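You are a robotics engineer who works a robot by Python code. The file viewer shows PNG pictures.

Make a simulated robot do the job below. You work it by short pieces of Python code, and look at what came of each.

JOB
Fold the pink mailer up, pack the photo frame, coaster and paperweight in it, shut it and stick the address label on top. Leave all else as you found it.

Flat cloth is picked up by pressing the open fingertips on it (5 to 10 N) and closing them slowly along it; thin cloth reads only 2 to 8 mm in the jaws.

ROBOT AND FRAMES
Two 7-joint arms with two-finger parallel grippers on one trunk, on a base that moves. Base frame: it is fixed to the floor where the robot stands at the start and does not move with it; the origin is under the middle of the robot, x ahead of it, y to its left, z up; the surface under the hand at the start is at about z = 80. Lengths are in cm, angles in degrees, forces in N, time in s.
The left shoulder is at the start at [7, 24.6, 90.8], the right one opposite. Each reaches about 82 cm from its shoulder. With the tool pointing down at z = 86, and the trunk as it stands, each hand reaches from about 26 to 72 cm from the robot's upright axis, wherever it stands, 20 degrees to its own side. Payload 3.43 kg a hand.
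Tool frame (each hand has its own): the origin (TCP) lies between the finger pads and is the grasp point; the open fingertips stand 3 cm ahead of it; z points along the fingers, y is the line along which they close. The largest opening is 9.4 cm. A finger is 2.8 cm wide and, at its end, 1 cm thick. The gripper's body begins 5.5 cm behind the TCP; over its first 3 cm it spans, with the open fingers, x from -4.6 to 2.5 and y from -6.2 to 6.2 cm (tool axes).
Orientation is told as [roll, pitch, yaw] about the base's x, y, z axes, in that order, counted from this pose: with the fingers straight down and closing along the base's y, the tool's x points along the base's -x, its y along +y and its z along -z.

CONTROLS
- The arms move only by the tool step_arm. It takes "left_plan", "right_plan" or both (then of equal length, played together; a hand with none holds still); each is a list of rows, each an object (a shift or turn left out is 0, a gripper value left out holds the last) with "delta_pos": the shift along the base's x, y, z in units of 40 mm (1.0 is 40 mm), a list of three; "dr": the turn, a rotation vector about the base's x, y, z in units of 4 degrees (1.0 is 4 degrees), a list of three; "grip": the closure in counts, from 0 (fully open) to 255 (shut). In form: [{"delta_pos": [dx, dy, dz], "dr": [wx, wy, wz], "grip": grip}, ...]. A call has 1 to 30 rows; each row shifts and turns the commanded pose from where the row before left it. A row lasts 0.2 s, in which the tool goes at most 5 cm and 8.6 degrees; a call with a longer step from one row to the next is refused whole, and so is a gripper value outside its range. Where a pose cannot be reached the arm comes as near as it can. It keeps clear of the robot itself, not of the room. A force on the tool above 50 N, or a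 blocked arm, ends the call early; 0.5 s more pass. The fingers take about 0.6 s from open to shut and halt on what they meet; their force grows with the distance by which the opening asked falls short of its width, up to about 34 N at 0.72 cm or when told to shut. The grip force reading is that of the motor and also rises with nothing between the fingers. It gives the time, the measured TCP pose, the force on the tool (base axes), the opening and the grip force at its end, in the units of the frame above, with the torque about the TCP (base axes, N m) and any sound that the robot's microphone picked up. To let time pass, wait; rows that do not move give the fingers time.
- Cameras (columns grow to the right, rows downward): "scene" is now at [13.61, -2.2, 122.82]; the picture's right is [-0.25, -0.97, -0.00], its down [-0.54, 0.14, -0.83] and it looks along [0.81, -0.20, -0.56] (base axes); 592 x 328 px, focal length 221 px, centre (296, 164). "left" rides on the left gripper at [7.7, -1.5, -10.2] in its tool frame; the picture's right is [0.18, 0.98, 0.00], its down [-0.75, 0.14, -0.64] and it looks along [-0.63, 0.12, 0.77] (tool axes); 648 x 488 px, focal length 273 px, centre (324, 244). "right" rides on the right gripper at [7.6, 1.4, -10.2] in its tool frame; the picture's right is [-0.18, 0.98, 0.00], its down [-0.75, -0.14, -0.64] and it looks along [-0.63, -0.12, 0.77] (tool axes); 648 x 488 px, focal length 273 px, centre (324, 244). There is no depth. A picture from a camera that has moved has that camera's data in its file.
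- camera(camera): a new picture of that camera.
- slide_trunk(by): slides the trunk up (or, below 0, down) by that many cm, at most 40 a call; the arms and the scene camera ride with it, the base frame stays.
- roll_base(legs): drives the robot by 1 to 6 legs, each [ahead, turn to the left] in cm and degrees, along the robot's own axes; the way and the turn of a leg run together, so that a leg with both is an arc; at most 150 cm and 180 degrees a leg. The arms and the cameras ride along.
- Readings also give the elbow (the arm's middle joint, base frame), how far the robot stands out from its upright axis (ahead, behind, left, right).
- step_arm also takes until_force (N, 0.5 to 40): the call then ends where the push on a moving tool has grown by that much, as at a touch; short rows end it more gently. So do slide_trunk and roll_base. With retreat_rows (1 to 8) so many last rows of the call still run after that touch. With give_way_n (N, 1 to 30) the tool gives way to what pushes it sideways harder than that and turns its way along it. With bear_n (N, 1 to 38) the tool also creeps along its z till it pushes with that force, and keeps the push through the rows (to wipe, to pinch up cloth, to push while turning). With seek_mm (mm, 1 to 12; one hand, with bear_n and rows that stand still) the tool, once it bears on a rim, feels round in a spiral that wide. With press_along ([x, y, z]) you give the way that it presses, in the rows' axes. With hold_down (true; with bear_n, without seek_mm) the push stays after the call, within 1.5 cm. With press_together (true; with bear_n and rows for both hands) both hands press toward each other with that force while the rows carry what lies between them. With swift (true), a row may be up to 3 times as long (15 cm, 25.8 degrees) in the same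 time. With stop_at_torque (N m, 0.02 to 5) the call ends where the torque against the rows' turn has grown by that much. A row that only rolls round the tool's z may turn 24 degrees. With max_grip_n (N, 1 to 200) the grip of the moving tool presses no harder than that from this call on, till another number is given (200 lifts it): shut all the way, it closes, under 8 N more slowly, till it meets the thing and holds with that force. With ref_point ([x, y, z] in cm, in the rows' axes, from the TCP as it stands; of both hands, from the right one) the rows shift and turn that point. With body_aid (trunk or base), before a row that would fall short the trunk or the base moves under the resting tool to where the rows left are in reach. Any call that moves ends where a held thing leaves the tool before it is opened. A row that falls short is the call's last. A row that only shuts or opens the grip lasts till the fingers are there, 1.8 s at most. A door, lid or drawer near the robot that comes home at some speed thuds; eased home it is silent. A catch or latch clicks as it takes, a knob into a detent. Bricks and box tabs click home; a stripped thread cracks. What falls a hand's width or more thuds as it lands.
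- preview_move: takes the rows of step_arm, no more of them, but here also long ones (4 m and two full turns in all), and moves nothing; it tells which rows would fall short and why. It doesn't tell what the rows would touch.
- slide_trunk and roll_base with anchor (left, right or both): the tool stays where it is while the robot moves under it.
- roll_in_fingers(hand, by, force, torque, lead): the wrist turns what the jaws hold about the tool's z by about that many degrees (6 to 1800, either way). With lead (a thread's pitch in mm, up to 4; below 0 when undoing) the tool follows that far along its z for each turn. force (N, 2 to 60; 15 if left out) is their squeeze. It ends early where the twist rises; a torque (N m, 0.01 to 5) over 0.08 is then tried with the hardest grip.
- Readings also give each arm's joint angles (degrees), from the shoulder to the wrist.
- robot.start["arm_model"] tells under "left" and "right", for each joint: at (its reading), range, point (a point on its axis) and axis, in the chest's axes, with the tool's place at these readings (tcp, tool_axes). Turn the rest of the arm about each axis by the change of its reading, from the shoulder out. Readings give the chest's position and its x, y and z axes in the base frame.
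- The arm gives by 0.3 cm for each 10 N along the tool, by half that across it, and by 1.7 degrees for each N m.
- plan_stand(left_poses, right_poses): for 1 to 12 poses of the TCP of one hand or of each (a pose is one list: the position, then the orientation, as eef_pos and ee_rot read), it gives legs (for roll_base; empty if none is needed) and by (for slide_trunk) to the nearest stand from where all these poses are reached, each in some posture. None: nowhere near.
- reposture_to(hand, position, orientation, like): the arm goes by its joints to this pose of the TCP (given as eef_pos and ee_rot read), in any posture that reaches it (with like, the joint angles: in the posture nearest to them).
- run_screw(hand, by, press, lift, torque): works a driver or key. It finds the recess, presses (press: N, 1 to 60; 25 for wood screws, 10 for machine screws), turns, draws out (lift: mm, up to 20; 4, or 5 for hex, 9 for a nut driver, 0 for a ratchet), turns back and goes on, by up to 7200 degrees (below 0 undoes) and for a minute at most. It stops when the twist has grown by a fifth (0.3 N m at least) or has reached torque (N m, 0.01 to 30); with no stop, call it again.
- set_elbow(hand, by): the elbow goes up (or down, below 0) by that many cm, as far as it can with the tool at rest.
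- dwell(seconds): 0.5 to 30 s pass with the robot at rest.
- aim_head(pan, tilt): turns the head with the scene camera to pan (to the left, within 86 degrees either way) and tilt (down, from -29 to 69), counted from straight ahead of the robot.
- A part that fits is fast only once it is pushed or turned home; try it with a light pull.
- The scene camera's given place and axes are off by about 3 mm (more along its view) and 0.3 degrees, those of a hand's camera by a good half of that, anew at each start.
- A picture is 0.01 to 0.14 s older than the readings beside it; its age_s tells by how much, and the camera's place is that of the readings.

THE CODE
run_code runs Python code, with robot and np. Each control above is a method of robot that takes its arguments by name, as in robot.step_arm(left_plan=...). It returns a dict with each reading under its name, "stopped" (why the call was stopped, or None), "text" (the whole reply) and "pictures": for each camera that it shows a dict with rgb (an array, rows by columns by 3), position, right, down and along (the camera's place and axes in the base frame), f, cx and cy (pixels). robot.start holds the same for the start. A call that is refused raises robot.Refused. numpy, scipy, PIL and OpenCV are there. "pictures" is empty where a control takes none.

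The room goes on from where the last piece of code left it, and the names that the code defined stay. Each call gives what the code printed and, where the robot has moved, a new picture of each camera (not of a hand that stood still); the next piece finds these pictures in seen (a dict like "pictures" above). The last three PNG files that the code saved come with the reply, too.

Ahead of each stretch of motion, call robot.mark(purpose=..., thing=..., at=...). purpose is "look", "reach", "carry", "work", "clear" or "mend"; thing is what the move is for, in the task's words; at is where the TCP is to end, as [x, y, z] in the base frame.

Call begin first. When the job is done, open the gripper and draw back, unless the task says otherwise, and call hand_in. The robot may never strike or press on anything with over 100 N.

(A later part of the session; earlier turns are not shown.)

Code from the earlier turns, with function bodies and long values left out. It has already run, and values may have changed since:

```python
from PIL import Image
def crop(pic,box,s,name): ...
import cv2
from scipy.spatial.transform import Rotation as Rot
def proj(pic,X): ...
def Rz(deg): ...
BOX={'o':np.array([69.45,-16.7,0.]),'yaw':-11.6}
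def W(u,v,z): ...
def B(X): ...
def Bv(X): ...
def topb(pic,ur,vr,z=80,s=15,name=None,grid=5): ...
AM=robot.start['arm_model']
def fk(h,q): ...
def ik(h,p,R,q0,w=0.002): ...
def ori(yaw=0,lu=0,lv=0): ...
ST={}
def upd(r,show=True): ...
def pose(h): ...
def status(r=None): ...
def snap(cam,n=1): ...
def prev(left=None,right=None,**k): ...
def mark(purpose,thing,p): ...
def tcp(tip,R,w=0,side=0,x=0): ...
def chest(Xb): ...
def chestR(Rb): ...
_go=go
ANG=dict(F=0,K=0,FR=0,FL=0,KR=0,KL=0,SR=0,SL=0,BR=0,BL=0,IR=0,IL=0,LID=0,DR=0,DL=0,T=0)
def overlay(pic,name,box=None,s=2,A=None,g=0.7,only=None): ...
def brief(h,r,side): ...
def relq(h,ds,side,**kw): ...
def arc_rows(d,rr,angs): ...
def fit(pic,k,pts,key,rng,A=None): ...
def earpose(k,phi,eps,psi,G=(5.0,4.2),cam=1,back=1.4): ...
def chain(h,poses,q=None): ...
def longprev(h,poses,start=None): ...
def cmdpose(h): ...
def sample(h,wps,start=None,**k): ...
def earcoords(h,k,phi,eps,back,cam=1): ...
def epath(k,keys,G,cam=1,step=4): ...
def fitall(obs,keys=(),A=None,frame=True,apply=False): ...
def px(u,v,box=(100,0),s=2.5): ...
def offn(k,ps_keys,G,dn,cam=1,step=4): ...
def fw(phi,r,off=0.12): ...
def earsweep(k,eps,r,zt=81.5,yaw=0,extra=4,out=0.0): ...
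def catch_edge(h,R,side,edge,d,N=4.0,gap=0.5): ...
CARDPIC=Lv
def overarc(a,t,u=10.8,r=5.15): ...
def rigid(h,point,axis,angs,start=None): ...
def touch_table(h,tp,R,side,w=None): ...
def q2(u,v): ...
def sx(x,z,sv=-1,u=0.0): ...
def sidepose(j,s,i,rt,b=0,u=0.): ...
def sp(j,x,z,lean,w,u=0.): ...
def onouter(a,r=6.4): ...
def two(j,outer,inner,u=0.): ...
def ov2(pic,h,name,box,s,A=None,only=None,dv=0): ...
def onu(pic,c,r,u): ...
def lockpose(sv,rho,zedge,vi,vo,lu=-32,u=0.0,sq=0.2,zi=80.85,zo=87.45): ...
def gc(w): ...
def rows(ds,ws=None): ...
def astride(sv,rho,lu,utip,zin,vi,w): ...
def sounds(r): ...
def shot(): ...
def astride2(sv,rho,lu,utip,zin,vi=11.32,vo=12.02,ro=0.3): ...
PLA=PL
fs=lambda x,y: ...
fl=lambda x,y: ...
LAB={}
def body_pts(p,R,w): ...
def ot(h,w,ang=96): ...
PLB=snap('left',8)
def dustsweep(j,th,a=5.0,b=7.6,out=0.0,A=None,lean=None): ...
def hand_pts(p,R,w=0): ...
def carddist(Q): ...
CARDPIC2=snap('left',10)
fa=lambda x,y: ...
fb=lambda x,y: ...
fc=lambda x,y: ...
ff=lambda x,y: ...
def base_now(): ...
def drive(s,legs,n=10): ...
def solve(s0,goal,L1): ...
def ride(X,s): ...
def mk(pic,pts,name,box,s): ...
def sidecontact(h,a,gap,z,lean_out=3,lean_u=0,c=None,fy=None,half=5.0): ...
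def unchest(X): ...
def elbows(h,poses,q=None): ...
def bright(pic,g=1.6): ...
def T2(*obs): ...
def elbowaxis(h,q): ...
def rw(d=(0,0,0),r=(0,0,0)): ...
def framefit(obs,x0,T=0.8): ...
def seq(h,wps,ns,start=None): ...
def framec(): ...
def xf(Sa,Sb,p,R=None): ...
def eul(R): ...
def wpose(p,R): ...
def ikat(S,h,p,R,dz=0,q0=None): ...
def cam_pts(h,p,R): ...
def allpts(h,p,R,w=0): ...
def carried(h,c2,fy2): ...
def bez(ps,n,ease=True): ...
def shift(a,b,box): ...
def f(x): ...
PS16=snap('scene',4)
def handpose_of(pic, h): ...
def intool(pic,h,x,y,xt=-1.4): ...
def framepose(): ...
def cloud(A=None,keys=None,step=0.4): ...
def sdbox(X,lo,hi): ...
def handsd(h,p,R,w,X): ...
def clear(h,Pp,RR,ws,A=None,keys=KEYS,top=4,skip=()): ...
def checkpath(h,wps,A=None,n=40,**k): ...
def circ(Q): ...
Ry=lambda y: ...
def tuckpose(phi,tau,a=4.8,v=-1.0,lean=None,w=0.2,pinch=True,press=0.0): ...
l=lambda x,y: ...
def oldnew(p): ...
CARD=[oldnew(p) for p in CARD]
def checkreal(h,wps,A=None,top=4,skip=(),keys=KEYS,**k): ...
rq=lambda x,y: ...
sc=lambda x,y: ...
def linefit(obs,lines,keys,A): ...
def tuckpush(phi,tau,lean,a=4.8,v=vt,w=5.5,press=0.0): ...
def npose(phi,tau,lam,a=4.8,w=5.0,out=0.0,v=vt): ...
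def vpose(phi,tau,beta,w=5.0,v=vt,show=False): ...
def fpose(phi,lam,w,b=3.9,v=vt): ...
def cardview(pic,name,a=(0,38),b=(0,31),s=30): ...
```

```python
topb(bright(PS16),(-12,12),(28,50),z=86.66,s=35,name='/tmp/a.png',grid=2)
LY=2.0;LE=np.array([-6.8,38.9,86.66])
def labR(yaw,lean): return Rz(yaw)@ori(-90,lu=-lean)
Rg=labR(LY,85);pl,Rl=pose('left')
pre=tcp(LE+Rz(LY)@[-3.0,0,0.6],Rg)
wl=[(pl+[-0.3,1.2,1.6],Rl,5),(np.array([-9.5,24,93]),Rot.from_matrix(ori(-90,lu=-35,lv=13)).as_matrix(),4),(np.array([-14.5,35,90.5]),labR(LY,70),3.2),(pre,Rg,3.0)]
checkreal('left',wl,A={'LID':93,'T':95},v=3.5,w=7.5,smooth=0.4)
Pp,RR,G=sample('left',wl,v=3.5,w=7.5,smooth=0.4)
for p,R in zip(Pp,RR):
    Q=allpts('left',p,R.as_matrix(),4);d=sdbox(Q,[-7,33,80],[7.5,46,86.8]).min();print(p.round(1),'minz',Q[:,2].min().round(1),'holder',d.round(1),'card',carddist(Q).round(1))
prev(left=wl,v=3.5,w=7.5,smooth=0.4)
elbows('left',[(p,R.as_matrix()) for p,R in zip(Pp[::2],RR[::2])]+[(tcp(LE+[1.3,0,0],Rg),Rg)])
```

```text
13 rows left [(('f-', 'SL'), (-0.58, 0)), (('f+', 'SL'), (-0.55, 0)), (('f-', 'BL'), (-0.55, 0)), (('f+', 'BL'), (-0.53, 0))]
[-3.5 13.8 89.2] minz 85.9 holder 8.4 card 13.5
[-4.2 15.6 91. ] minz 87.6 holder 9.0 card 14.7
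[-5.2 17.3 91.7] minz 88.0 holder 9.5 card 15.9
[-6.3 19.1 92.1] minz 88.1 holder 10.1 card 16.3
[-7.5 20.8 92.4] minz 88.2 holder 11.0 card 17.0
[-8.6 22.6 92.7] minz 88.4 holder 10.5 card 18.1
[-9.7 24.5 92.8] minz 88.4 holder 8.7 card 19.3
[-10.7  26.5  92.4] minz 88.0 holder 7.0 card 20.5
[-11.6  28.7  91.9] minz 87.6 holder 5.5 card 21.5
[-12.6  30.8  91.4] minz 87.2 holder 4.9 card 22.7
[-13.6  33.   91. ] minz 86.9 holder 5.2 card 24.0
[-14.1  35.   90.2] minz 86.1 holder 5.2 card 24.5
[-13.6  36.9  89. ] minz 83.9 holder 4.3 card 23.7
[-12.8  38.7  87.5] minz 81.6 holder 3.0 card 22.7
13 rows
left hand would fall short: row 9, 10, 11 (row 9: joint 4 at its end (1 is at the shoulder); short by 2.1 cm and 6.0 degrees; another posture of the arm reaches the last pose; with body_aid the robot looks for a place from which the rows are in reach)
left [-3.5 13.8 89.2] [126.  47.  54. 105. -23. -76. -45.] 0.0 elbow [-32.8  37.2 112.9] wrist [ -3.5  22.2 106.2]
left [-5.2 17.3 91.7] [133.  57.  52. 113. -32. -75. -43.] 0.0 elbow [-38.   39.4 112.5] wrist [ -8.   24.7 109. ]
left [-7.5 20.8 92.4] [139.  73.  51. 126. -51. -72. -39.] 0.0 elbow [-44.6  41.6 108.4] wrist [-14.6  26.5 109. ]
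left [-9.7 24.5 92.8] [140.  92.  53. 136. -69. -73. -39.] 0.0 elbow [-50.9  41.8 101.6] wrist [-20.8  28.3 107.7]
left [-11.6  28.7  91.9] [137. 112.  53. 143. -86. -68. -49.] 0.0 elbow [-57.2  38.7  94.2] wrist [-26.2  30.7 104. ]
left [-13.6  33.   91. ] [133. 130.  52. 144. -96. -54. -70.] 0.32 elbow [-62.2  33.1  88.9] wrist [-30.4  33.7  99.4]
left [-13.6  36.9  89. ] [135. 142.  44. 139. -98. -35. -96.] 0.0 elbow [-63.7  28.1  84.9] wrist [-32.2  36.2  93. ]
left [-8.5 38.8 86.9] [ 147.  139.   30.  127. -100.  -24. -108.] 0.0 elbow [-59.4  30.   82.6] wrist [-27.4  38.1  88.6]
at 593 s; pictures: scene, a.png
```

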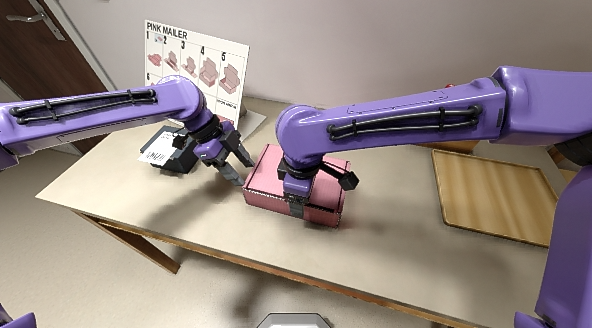

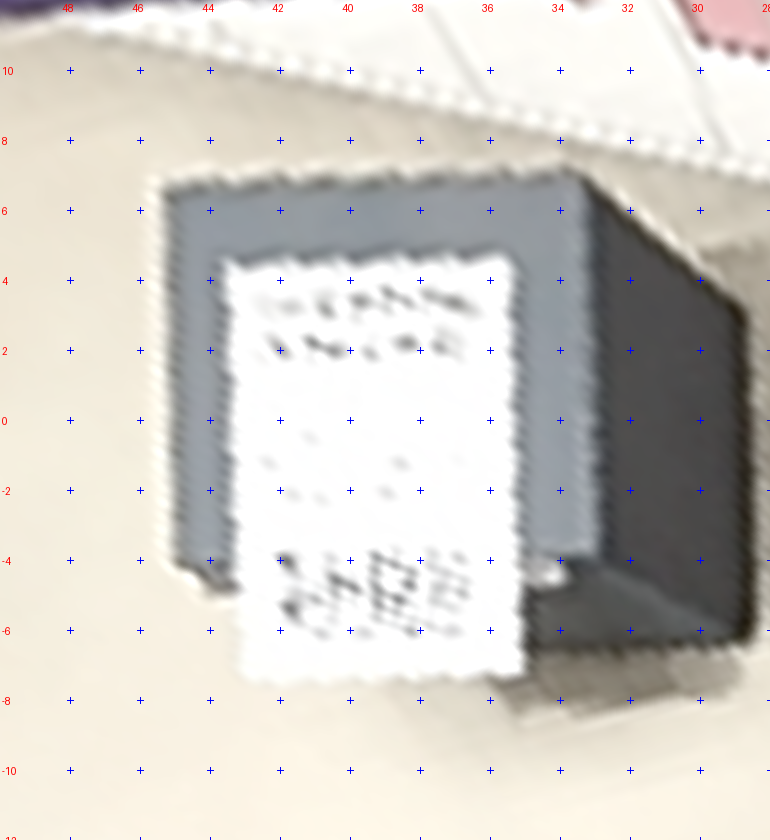

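```python
r=upd(robot.dwell(seconds=20),False);print(Bv(r['right_mean force']),Bv(r['left_mean force']))
pl,Rl=pose('left');pr,Rr=pose('right')
mark('clear','mailer',pr+[-0.5,-1.5,4.5])
lp=rows([(0,0.1,0.6),(-0.2,0.8,1.2),(-0.4,1.2,1.4)]);rp=rows([(0,0,0.5),(-0.2,-0.4,1.8),(-0.3,-1.1,2.2)])
r=upd(robot.step_arm(left_plan=lp,right_plan=rp));print(sounds(r))
r=upd(robot.dwell(seconds=3),False)
PR41=snap('right',3);PS41=snap('scene',4);PL41=snap('left',3);A_={'LID':93,'T':95,'DL':88}
overlay(bright(PR41),'/tmp/r.png',(0,0,460,330),2.4,A_,only=['LID','F','BR']);overlay(bright(PS41),'/tmp/s.png',(200,100,400,250),5,A_,only=[]);overlay(bright(PL41),'/tmp/l.png',(200,60,600,330),3,A_,only=['LID','SL'])
```

```text
[0.44 0.15 2.1 ] [ 0.12  1.82 19.28]
t 615.1 stopped: None
  left p [-4.16 15.94 92.12] z [ 0.   -0.43 -0.9 ] x [-0.    0.9  -0.43] F [-0.8  0.2  0.2] w 5.0 g 0.1 q [130, 50, 53, 105, -20, -82, -44]
  right p [-7.14 -4.6  94.37] z [ 0.07  0.   -1.  ] x [ 0. -1.  0.] F [ 0.6 -0.6 -0.3] w 6.71 g 0.1 q [136, 24, 68, 114, -30, -89, 30]
  > left joints allow a turn about the tool's z of: [180.0, -280.0]
  > right joints allow a turn about the tool's z of: [180.0, -260.0]
  > stops so far: 1, the hardest at 63 N
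[]
at 618 s; pictures: scene, right, left, r.png, s.png, l.png
```

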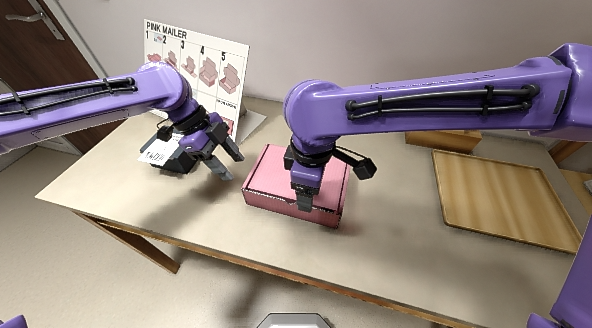

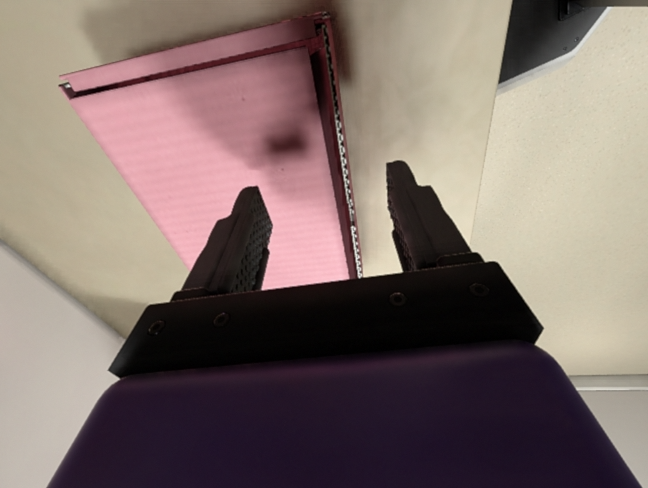

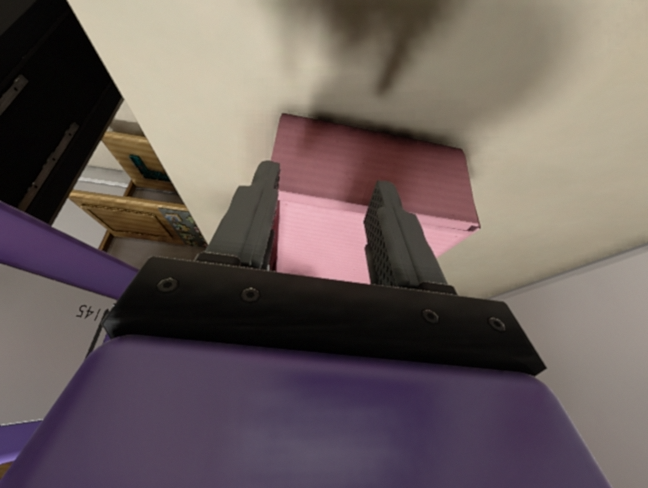

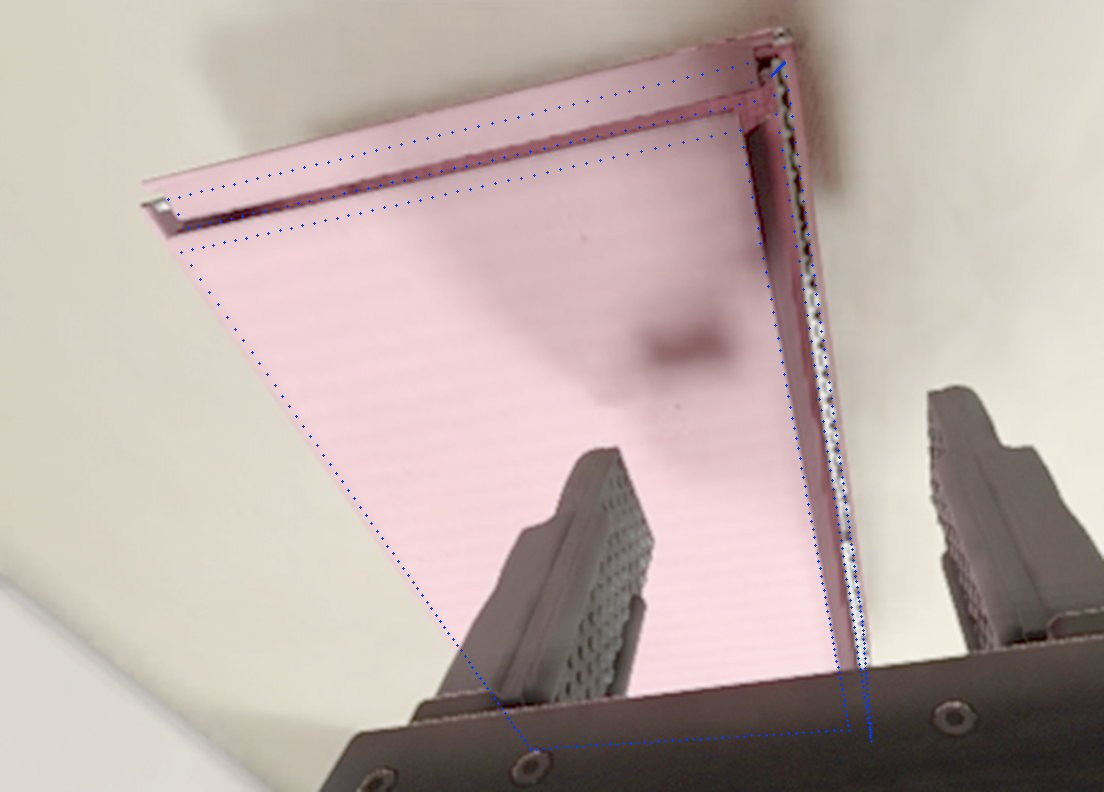

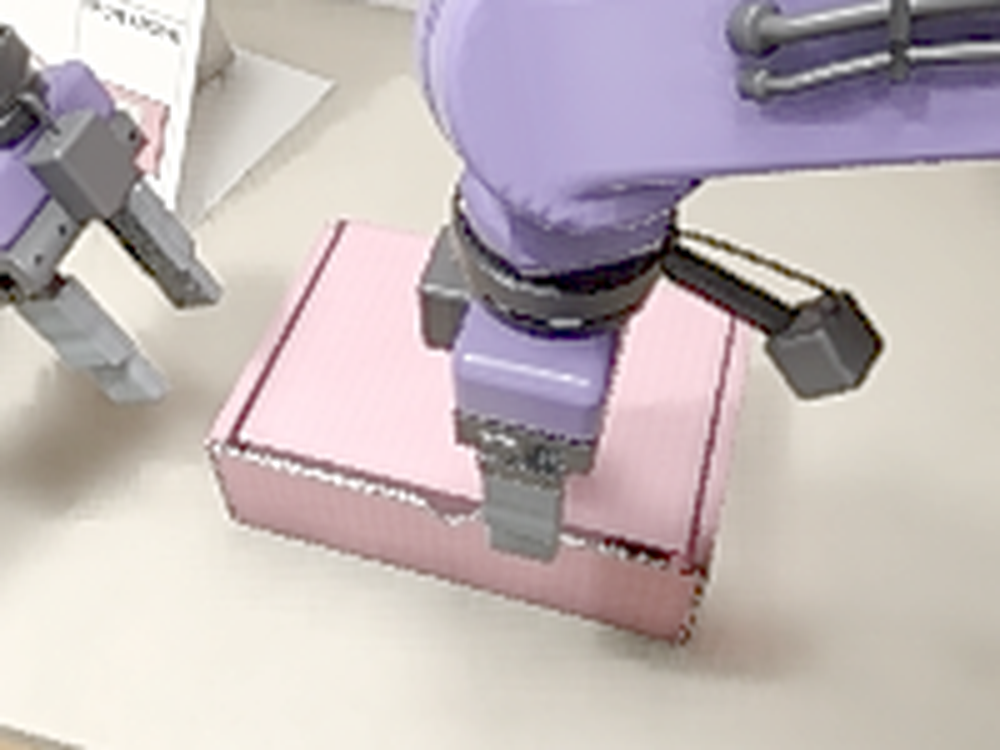

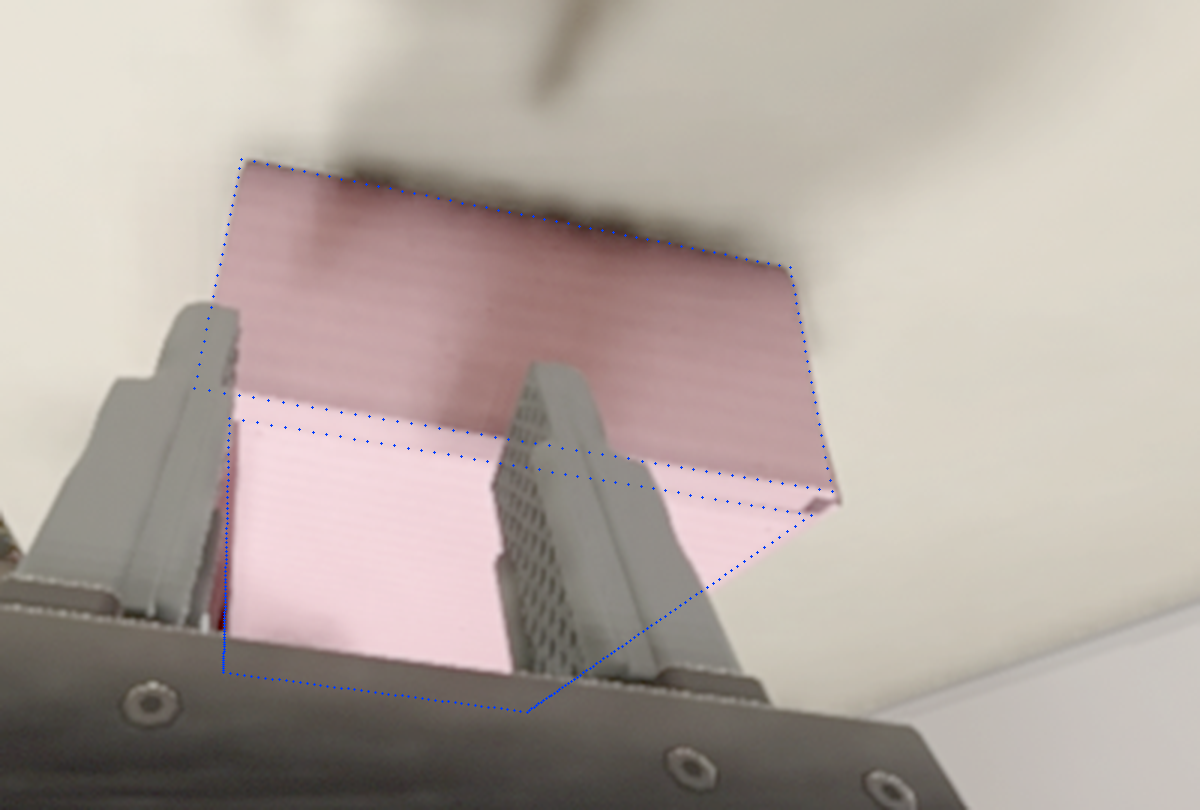

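```python
ANG.update(LID=93,T=95,DL=88,DR=90)
mark('reach','address label',tcp(LE+[1.3,0,0],Rg))
r=upd(robot.roll_base(legs=[[-14.0,6.0]]));Snow=base_now();print(Snow)
PL42=snap('left',3);PS42=snap('scene',4)
pl,Rl=pose('left');pr,Rr=pose('right')
LE=np.array([-6.9,39.0,86.66]);pre=tcp(LE+Rz(LY)@[-3.0,0,0.8],Rg)
wl=[(np.array([-18,28,93]),labR(LY,40)@Rot.from_rotvec([0,0,0]).as_matrix(),4),(np.array([-15,36.5,90]),labR(LY,72),3.2),(pre,Rg,3.0)]
Pp,RR,G=sample('left',wl,v=3.5,w=7.5,smooth=0.4)
for p,R in zip(Pp,RR):
    Q=allpts('left',p,R.as_matrix(),4);d=sdbox(Q,[-7.3,33,80],[7.5,46,86.8]).min();print(p.round(1),'minz',Q[:,2].min().round(1),'holder',d.round(1))
prev(left=wl,v=3.5,w=7.5,smooth=0.4)
Rput=labR(0,78);put=tcp([-4.4,-2,89.0],Rput)
elbows('left',[(p,R.as_matrix()) for p,R in zip(Pp[::2],RR[::2])]+[(tcp(LE+[1.3,0,0],Rg),Rg),(np.array([-9,20,93]),Rput),(put,Rput)])
longprev('left',[w[:2] for w in wl]+[(tcp(LE+[1.3,0,0],Rg),Rg),(np.array([-9,30,93]),Rput),(np.array([-9,20,93]),Rput)])
```

```text
t 620.0 stopped: None
  left p [-20.32  15.54  91.98] z [ 0.05 -0.42 -0.9 ] x [-0.1   0.9  -0.43] F [ 0.5 -0.2 -0.6] w 5.0 g 0.0 q [130, 50, 53, 105, -20, -82, -44]
  right p [-21.19  -5.06  94.37] z [ 0.07  0.01 -1.  ] x [ 0.11 -0.99  0.  ] F [0.1 0.6 0.3] w 6.71 g 0.1 q [135, 24, 68, 114, -30, -90, 30]
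  > stops so far: 1, the hardest at 63 N
[-57.89 -16.82  22.09]
[-20.3  15.5  92. ] minz 88.7 holder 16.7
[-20.   17.4  92.1] minz 88.5 holder 16.3
[-19.6  19.3  92.3] minz 88.4 holder 15.8
[-19.3  21.2  92.4] minz 88.4 holder 14.0
[-18.9  23.1  92.6] minz 88.4 holder 12.3
[-18.6  25.   92.8] minz 88.5 holder 10.9
[-18.2  26.9  92.8] minz 88.6 holder 9.8
[-17.7  28.7  92.6] minz 88.4 holder 8.8
[-17.1  30.6  92.1] minz 87.8 holder 8.0
[-16.4  32.5  91.4] minz 87.3 holder 7.4
[-15.8  34.4  90.8] minz 86.7 holder 6.9
[-15.   36.1  90. ] minz 85.7 holder 5.8
[-14.   37.5  88.9] minz 83.8 holder 4.4
[-12.9  38.8  87.7] minz 81.8 holder 2.8
13 rows
left hand would fall short: row 13 (row 13: joint 3, 5 at its end (1 is at the shoulder); short by 0.5 cm and 2.0 degrees; another posture of the arm reaches the last pose; with body_aid the robot looks for a place from which the rows are in reach)
left [-20.3  15.5  92. ] [130.  49.  53. 105. -20. -82. -44.] 0.0 elbow [-52.8  34.  113.7] wrist [-21.2  23.6 109.2]
left [-19.6  19.3  92.3] [134.  56.  52. 110. -36. -75. -45.] 0.0 elbow [-56.  35. 113.] wrist [-24.1  24.8 109.9]
left [-18.9  23.1  92.6] [136.  62.  51. 115. -53. -68. -45.] 0.0 elbow [-59.   36.  111.6] wrist [-27.   25.9 109.6]
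left [-18.2  26.9  92.8] [137.  69.  49. 119. -73. -62. -44.] 0.0 elbow [-61.7  36.8 109.3] wrist [-29.5  27.2 108.1]
left [-17.1  30.6  92.1] [133.  77.  48. 120. -93. -47. -47.] 0.0 elbow [-64.4  37.3 106. ] wrist [-31.6  30.1 104.3]
left [-15.8  34.4  90.8] [ 126.   82.   47.  117. -116.  -26.  -46.] 0.0 elbow [-65.9  37.3 103.7] wrist [-32.8  33.8  99.1]
left [-14.   37.5  88.9] [  55.   82.  114.  110. -164.   -9.  -18.] 0.01 elbow [-65.7  37.2  98.7] wrist [-32.6  36.9  92.9]
left [-8.6 38.9 86.9] [  36.   64.  135.   96. -164.   -4.  -35.] 0.0 elbow [-60.9  35.9  91.4] wrist [-27.5  38.2  88.6]
left [-9 20 93] [  44.   57.  133.  123. -150.  -48.  -25.] 0.0 elbow [-56.8  35.1  90.1] wrist [-27.6  20.   96.9]
left [-7.3 -2.  89.6] [  60.   25.  102.  118. -164.  -81.    6.] 0.0 elbow [-42.3  26.9  88.5] wrist [-25.9  -2.   93.6]
every row is in reach
at 620 s; pictures: scene, right, left
```

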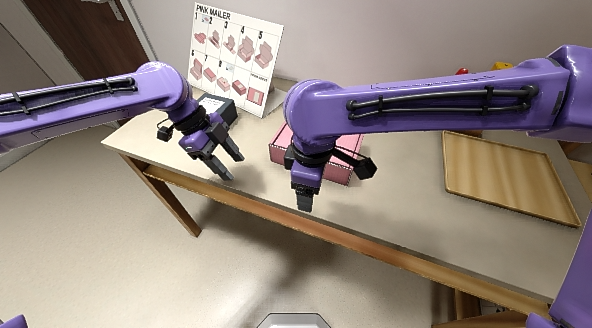

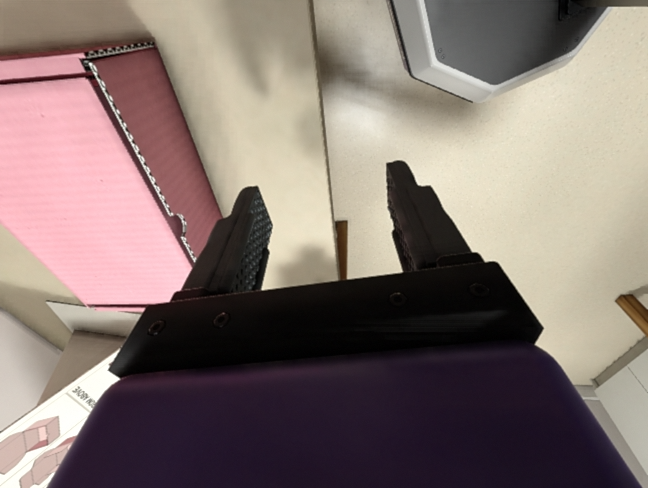

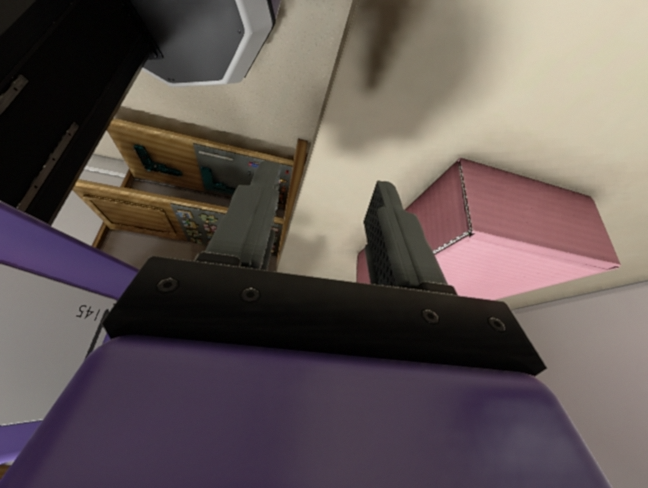

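```python
gp=tcp(LE+Rz(LY)@[1.3,0,0],Rg);q_now=np.array(ST['left_joint angles']);rg=np.array(AM['left']['range'])
chainP=[(pre,Rg),(gp,Rg),(gp+[0,0,4],labR(LY,80)),(np.array([-9,28,93]),Rput),(np.array([-9,18,93]),Rput),(np.array([-8.5,8,93]),Rput),(put+[0,0,3],Rput),(put,Rput),(put+[-5,0,0.5],Rput)]
rng=np.random.default_rng(1);sols=[]
for i in range(60):
    q0=rg[:,0]+(rg[:,1]-rg[:,0])*rng.uniform(0.1,0.9,7);q0[:4]=[rng.uniform(60,165),rng.uniform(0,80),rng.uniform(-40,90),100]
    q,e1,e2=ik('left',chest(pre),chestR(Rg),q0)
    if e1>0.05 or e2>0.2: continue
    qs=[q];ok=True
    for p,R in chainP[1:]:
        q,e1,e2=ik('left',chest(p),chestR(R),q);qs.append(q);ok&=e1<0.05
    qs=np.array(qs);m=np.minimum(qs-rg[:,0],rg[:,1]-qs).min();s6=np.abs(qs[:,5]).min()
    if ok: sols.append((round(m,1),round(s6,1),round(np.abs(qs[0]-q_now).max()),qs[0].round(0),qs[-2].round(0),unchest(fk('left',qs[0])[2][3]).round(0)))
for s in sorted(sols,key=lambda s:-min(s[0],s[1]))[:16]: print(s)
```

```text
(np.float64(15.4), np.float64(16.1), 106, array([ 112.,   75.,   45.,  104.,  -77.,   24., -114.]), array([ 131.,    0.,   43.,  118.,   -5.,   74., -148.]), array([-62.,  38., 103.]))
(np.float64(15.4), np.float64(15.6), 105, array([ 110.,   76.,   47.,  104.,  -77.,   23., -114.]), array([ 131.,    1.,   44.,  118.,   -5.,   75., -149.]), array([-63.,  38., 103.]))
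(np.float64(15.4), np.float64(17.9), 108, array([ 117.,   74.,   39.,  104.,  -77.,   26., -113.]), array([ 133.,   -1.,   42.,  118.,   -4.,   74., -145.]), array([-62.,  38., 104.]))
(np.float64(15.4), np.float64(20.4), 110, array([ 123.,   71.,   31.,  104.,  -78.,   29., -111.]), array([ 135.,   -4.,   41.,  118.,   -3.,   73., -142.]), array([-61.,  38., 105.]))
(np.float64(15.4), np.float64(15.7), 105, array([ 110.,   76.,   47.,  104.,  -77.,   23., -114.]), array([ 131.,    1.,   44.,  118.,   -5.,   74., -148.]), array([-63.,  38., 103.]))
(np.float64(15.4), np.float64(21.2), 111, array([ 124.,   70.,   29.,  104.,  -78.,   30., -111.]), array([ 135.,   -4.,   40.,  118.,   -3.,   72., -141.]), array([-61.,  38., 106.]))
(np.float64(15.4), np.float64(19.4), 109, array([ 121.,   72.,   34.,  104.,  -77.,   27., -112.]), array([ 134.,   -3.,   41.,  118.,   -4.,   73., -143.]), array([-62.,  38., 105.]))
(np.float64(15.4), np.float64(24.3), 115, array([ 129.,   67.,   23.,  104.,  -78.,   33., -109.]), array([ 137.,   -6.,   39.,  118.,   -2.,   71., -138.]), array([-60.,  37., 107.]))
(np.float64(15.4), np.float64(16.9), 106, array([ 114.,   75.,   42.,  104.,  -77.,   25., -114.]), array([ 132.,   -0.,   43.,  118.,   -5.,   74., -146.]), array([-62.,  38., 104.]))
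(np.float64(15.4), np.float64(20.2), 110, array([ 122.,   71.,   32.,  104.,  -77.,   28., -112.]), array([ 135.,   -3.,   41.,  118.,   -3.,   73., -142.]), array([-61.,  38., 105.]))
(np.float64(15.4), np.float64(15.1), 104, array([ 108.,   76.,   50.,  104.,  -76.,   22., -115.]), array([ 130.,    2.,   44.,  118.,   -6.,   75., -150.]), array([-63.,  38., 103.]))
(np.float64(15.4), np.float64(14.7), 104, array([ 106.,   76.,   51.,  104.,  -76.,   22., -115.]), array([ 129.,    2.,   44.,  118.,   -6.,   75., -150.]), array([-63.,  38., 102.]))
(np.float64(15.4), np.float64(13.7), 103, array([ 102.,   77.,   57.,  104.,  -76.,   21., -116.]), array([ 128.,    4.,   45.,  118.,   -6.,   76., -152.]), array([-63.,  38., 102.]))
(np.float64(13.5), np.float64(29.2), 121, array([ 133.,   62.,   15.,  104.,  -78.,   39., -107.]), array([ 140.,  -10.,   38.,  118.,   -1.,   70., -134.]), array([-59.,  37., 109.]))
(np.float64(12.5), np.float64(30.9), 123, array([ 134.,   60.,   13.,  104.,  -78.,   41., -106.]), array([ 140.,  -11.,   37.,  118.,   -1.,   70., -132.]), array([-58.,  36., 110.]))
(np.float64(12.3), np.float64(31.2), 123, array([ 134.,   59.,   12.,  104.,  -78.,   41., -106.]), array([ 140.,  -11.,   37.,  118.,   -0.,   70., -132.]), array([-58.,  36., 110.]))
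at 620 s; pictures: none, as the robot has not moved
```

```python
Rh=labR(LY,80);hov=tcp(LE+Rz(LY)@[-4.5,0,3.0],Rh)
qh,e1,e2=ik('left',chest(hov),chestR(Rh),np.array([131,64,19,104,-78,36,-108.]));print(hov,qh.round(0),e1)
Cm=Rz(BOX['yaw']).T@np.array(ST['chest axes']).T
for t in np.linspace(0,1,11):
    q=q_now+(qh-q_now)*t;p,R,pts=fk('left',q);p=unchest(p);R=Cm@R;Q=allpts('left',p,R,5)
    print(p.round(1),R[:,2].round(2),'minz',Q[:,2].min().round(1),'holder',sdbox(Q,[-7.3,33,80],[7.5,46,86.8]).min().round(1),'box',sdbox(Q,[-8,-12,80],[8,12,87.6]).min().round(1),'card',carddist(Q).round(1),'E',unchest(pts[3]).round(0))
```

```text
[-14.35  38.74  90.18] [ 146.   66.   10.  109.  -71.   25. -107.] 0.000499865641653362
[-20.5  15.6  92.1] [ 0.05 -0.42 -0.91] minz 88.7 holder 16.8 box 9.1 card 29.4 E [-53.  34. 114.]
[-18.6  17.4  91. ] [ 0.18 -0.42 -0.89] minz 87.3 holder 14.5 box 7.6 card 26.7 E [-54.  34. 114.]
[-16.8  19.6  90.1] [ 0.32 -0.4  -0.86] minz 86.0 holder 12.5 box 7.5 card 24.2 E [-55.  35. 113.]
[-15.3  22.1  89.4] [ 0.45 -0.37 -0.82] minz 85.0 holder 10.2 box 9.1 card 22.2 E [-56.  35. 113.]
[-14.1  24.7  88.9] [ 0.57 -0.32 -0.76] minz 84.3 holder 7.5 box 11.6 card 21.0 E [-57.  35. 113.]
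[-13.1  27.4  88.7] [ 0.68 -0.26 -0.69] minz 84.0 holder 4.7 box 13.6 card 20.8 E [-58.  36. 112.]
[-12.6  30.   88.7] [ 0.77 -0.2  -0.6 ] minz 83.9 holder 2.8 box 15.9 card 21.0 E [-59.  36. 112.]
[-12.5  32.5  88.9] [ 0.85 -0.13 -0.51] minz 84.2 holder 3.2 box 18.5 card 21.9 E [-60.  36. 112.]
[-12.7  34.9  89.2] [ 0.91 -0.07 -0.4 ] minz 84.7 holder 4.1 box 21.0 card 23.1 E [-60.  36. 111.]
[-13.3  36.9  89.7] [ 0.96 -0.02 -0.29] minz 85.0 holder 4.2 box 23.2 card 23.9 E [-61.  36. 111.]
[-14.4  38.7  90.2] [ 0.98  0.03 -0.17] minz 84.8 holder 4.7 box 24.9 card 24.9 E [-62.  37. 110.]
at 620 s; pictures: none, as the robot has not moved
```

```python
import inspect
ps=snap('scene',3);crop(ps,(0,0,592,328),2.2,'s.png')
pl=snap('left',2);crop(pl,(0,0,648,488),1.5,'l.png')
print(pose('left'),pose('right'))
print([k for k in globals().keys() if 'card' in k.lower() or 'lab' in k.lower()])
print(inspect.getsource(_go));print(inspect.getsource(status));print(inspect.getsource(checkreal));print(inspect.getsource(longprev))
```

```text
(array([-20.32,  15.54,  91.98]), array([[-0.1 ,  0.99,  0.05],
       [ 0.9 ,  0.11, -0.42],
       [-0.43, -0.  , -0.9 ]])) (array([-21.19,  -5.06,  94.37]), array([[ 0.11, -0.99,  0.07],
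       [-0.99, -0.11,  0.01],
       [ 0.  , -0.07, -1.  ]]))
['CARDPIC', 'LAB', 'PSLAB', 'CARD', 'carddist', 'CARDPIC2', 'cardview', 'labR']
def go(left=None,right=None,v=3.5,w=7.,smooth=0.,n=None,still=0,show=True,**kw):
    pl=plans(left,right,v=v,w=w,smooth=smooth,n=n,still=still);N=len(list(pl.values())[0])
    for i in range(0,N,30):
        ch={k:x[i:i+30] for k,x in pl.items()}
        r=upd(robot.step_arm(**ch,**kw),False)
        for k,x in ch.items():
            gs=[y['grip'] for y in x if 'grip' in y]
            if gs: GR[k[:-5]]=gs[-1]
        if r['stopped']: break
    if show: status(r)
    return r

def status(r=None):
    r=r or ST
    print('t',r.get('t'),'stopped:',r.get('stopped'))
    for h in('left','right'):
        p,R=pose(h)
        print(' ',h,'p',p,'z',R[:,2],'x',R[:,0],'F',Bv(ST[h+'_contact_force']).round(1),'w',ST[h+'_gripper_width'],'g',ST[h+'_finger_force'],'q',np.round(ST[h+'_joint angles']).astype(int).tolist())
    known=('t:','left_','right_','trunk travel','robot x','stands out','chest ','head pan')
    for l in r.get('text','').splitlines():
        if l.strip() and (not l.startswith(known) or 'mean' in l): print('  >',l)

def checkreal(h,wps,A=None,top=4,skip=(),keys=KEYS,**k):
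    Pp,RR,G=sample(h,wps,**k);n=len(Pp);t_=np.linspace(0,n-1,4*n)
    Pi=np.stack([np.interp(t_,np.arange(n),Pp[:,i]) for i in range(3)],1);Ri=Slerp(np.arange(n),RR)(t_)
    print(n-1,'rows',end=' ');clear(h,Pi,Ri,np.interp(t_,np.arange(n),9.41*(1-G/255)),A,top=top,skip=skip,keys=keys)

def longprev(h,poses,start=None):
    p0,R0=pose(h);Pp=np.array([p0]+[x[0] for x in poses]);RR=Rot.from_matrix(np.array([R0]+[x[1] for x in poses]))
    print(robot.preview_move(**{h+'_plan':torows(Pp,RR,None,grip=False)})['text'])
at 620 s; pictures: s.png, l.png
```

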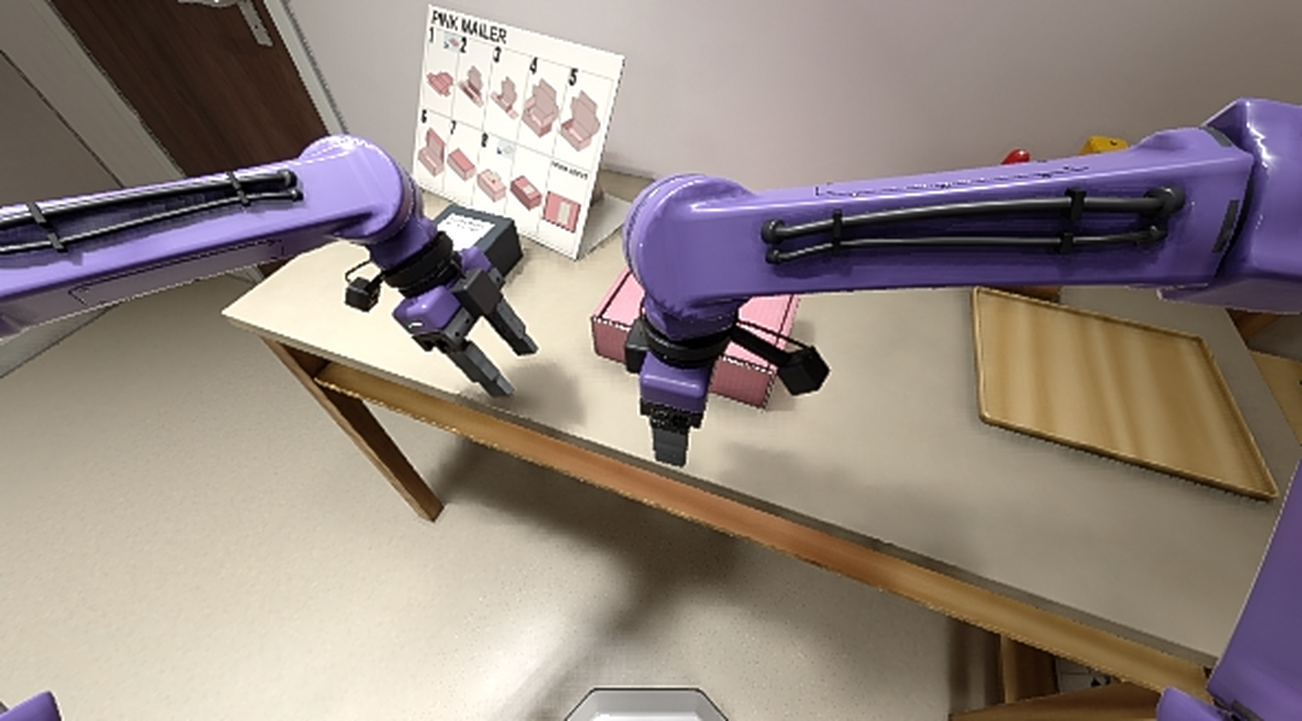

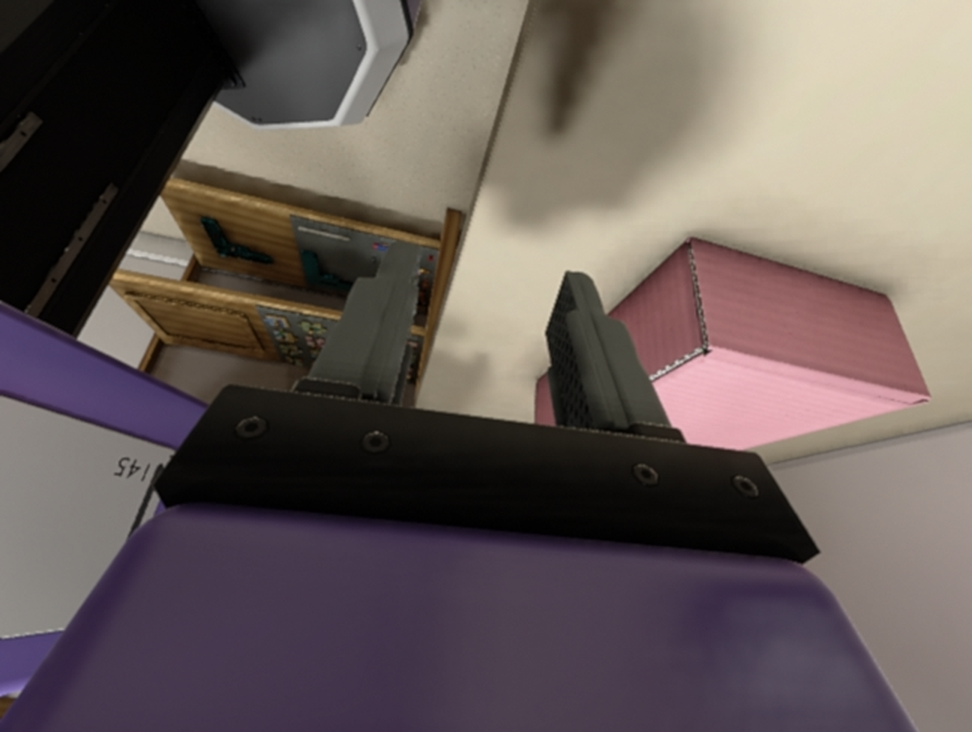

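```python
try:
    cardview(CARDPIC2,'c2.png')
except Exception as e: print(e)
crop(ps,(180,0,300,130),8,'s.png')
print(LAB, CARD)
```

```text
{'holder foot FR': array([76.75, 19.96, 78.45]), 'holder top FR': array([75.92, 19.4 , 86.43]), 'label FR': array([73.  , 22.09, 86.66]), 'label BL': array([86.22, 27.62, 86.82]), 'holder top BL': array([88.81, 28.94, 86.69])} [array([ 9.9 , 24.26, 80.  ]), array([17.72, 60.1 , 80.  ]), array([ 25.07,  20.95, 105.95])]
at 620 s; pictures: c2.png, s.png
```

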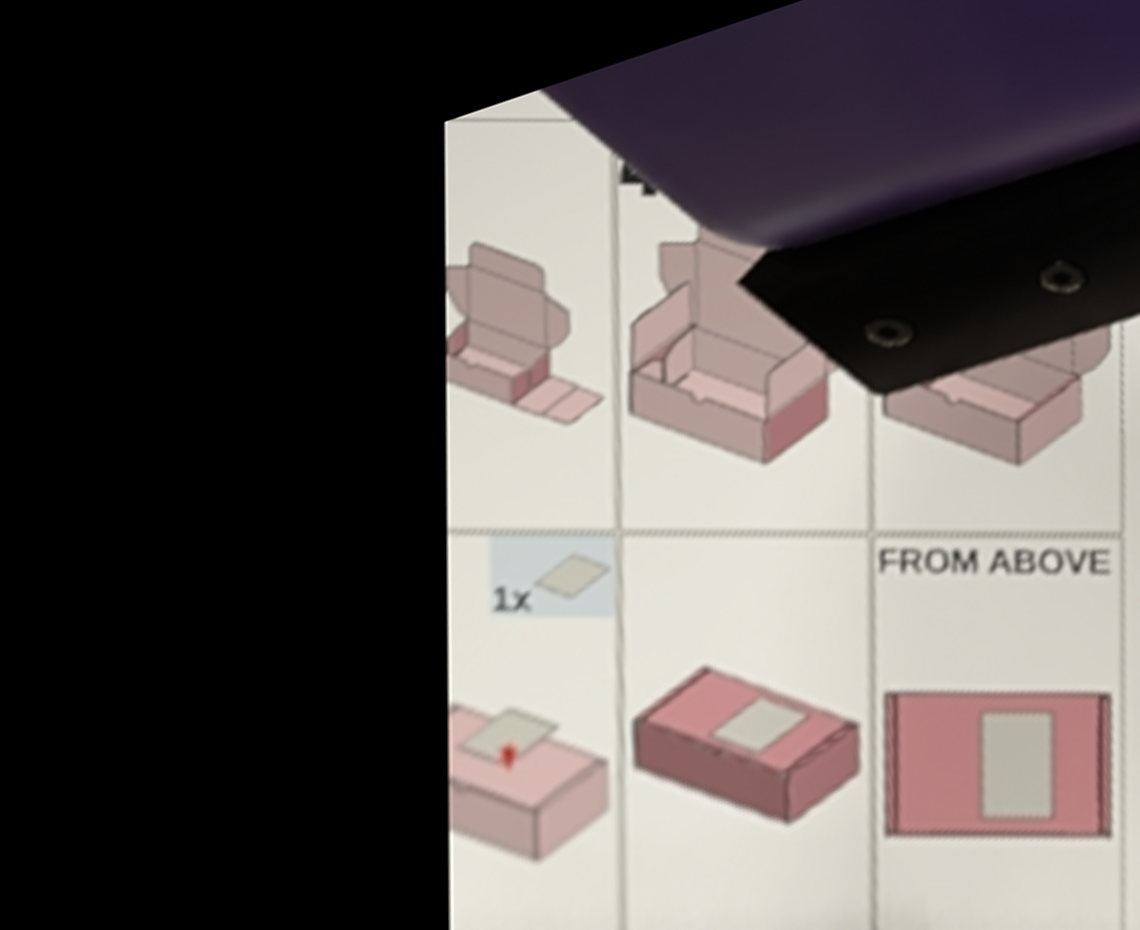

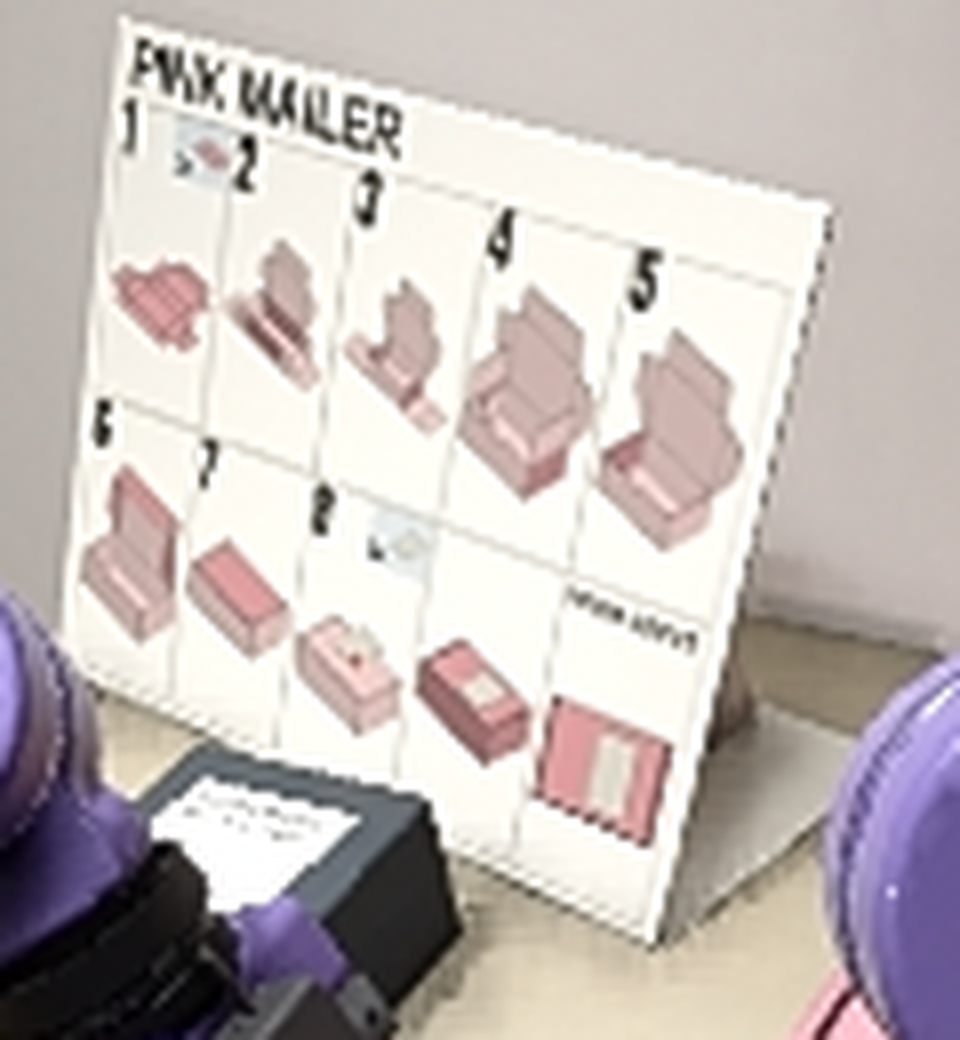

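```python
mark('reach','address label',gp)
r=upd(robot.reposture_to(hand='left',position=W(*hov).tolist(),orientation=eul(Rh).tolist(),like=[146,66,10,109,-71,25,-107]))
print(sounds(r))
```

```text
t 622.9 stopped: None
  left p [-14.44  38.72  90.24] z [ 0.98  0.03 -0.17] x [-0.03  1.    0.  ] F [-0.2 -0.6 -0.4] w 5.0 g 0.1 q [146, 68, 11, 109, -71, 23, -108]
  right p [-21.18  -5.03  94.41] z [ 0.07  0.01 -1.  ] x [ 0.11 -0.99  0.  ] F [ 0.2 -0.4  0.5] w 6.71 g 0.1 q [135, 24, 68, 114, -30, -90, 30]
  > stops so far: 1, the hardest at 63 N
[]
at 623 s; pictures: scene, left
```

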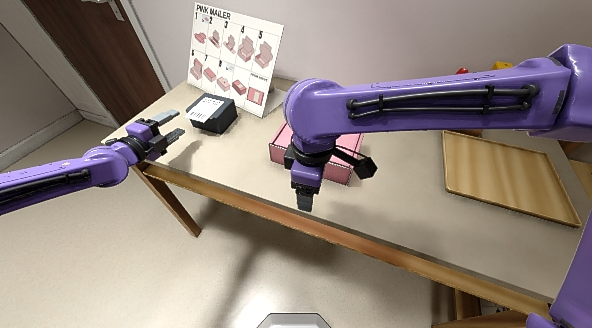

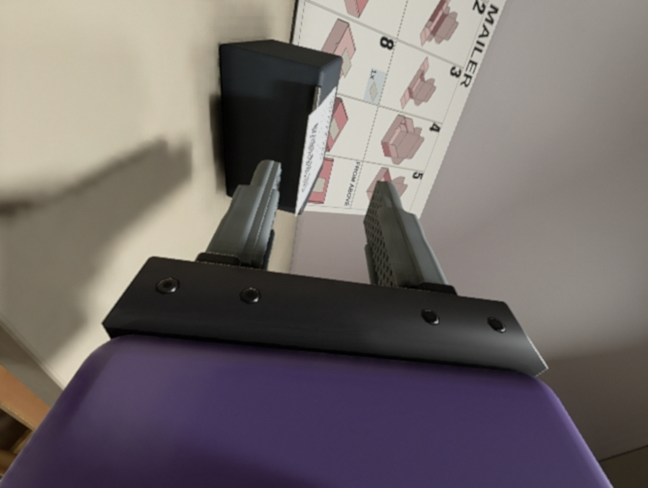

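```python
pl=snap('left',4);ps=snap('scene',4)
def labpts(LE,LY,L=11.7,Wd=7.9):
    a=Rz(LY)@np.array([1.,0,0]);b=Rz(LY)@np.array([0,1.,0]);LE=np.array(LE,float)
    return [LE+b*Wd/2,LE-b*Wd/2,LE+a*L+b*Wd/2,LE+a*L-b*Wd/2]
mk(pl,labpts(LE,LY),'l.png',(200,20,420,240),5)
mk(ps,labpts(LE,LY),'s.png',(130,80,250,170),9)
print(B(pl['position']),B(ps['position']))
for p in labpts(LE,LY): print(p,proj(pl,W(*p)),proj(ps,W(*p)))
```

```text
[-24.73  46.16  90.59] [-46.24 -11.92 131.17]
[-7.04 42.95 86.66] [298.44  93.92] [183.52 117.32]
[-6.76 35.05 86.66] [285.92 206.51] [204.4 122.8]
[ 4.66 43.36 86.66] [329.34  70.22] [205.19  97.71]
[ 4.93 35.46 86.66] [315.45 152.95] [224.63 102.23]
at 623 s; pictures: l.png, s.png
```

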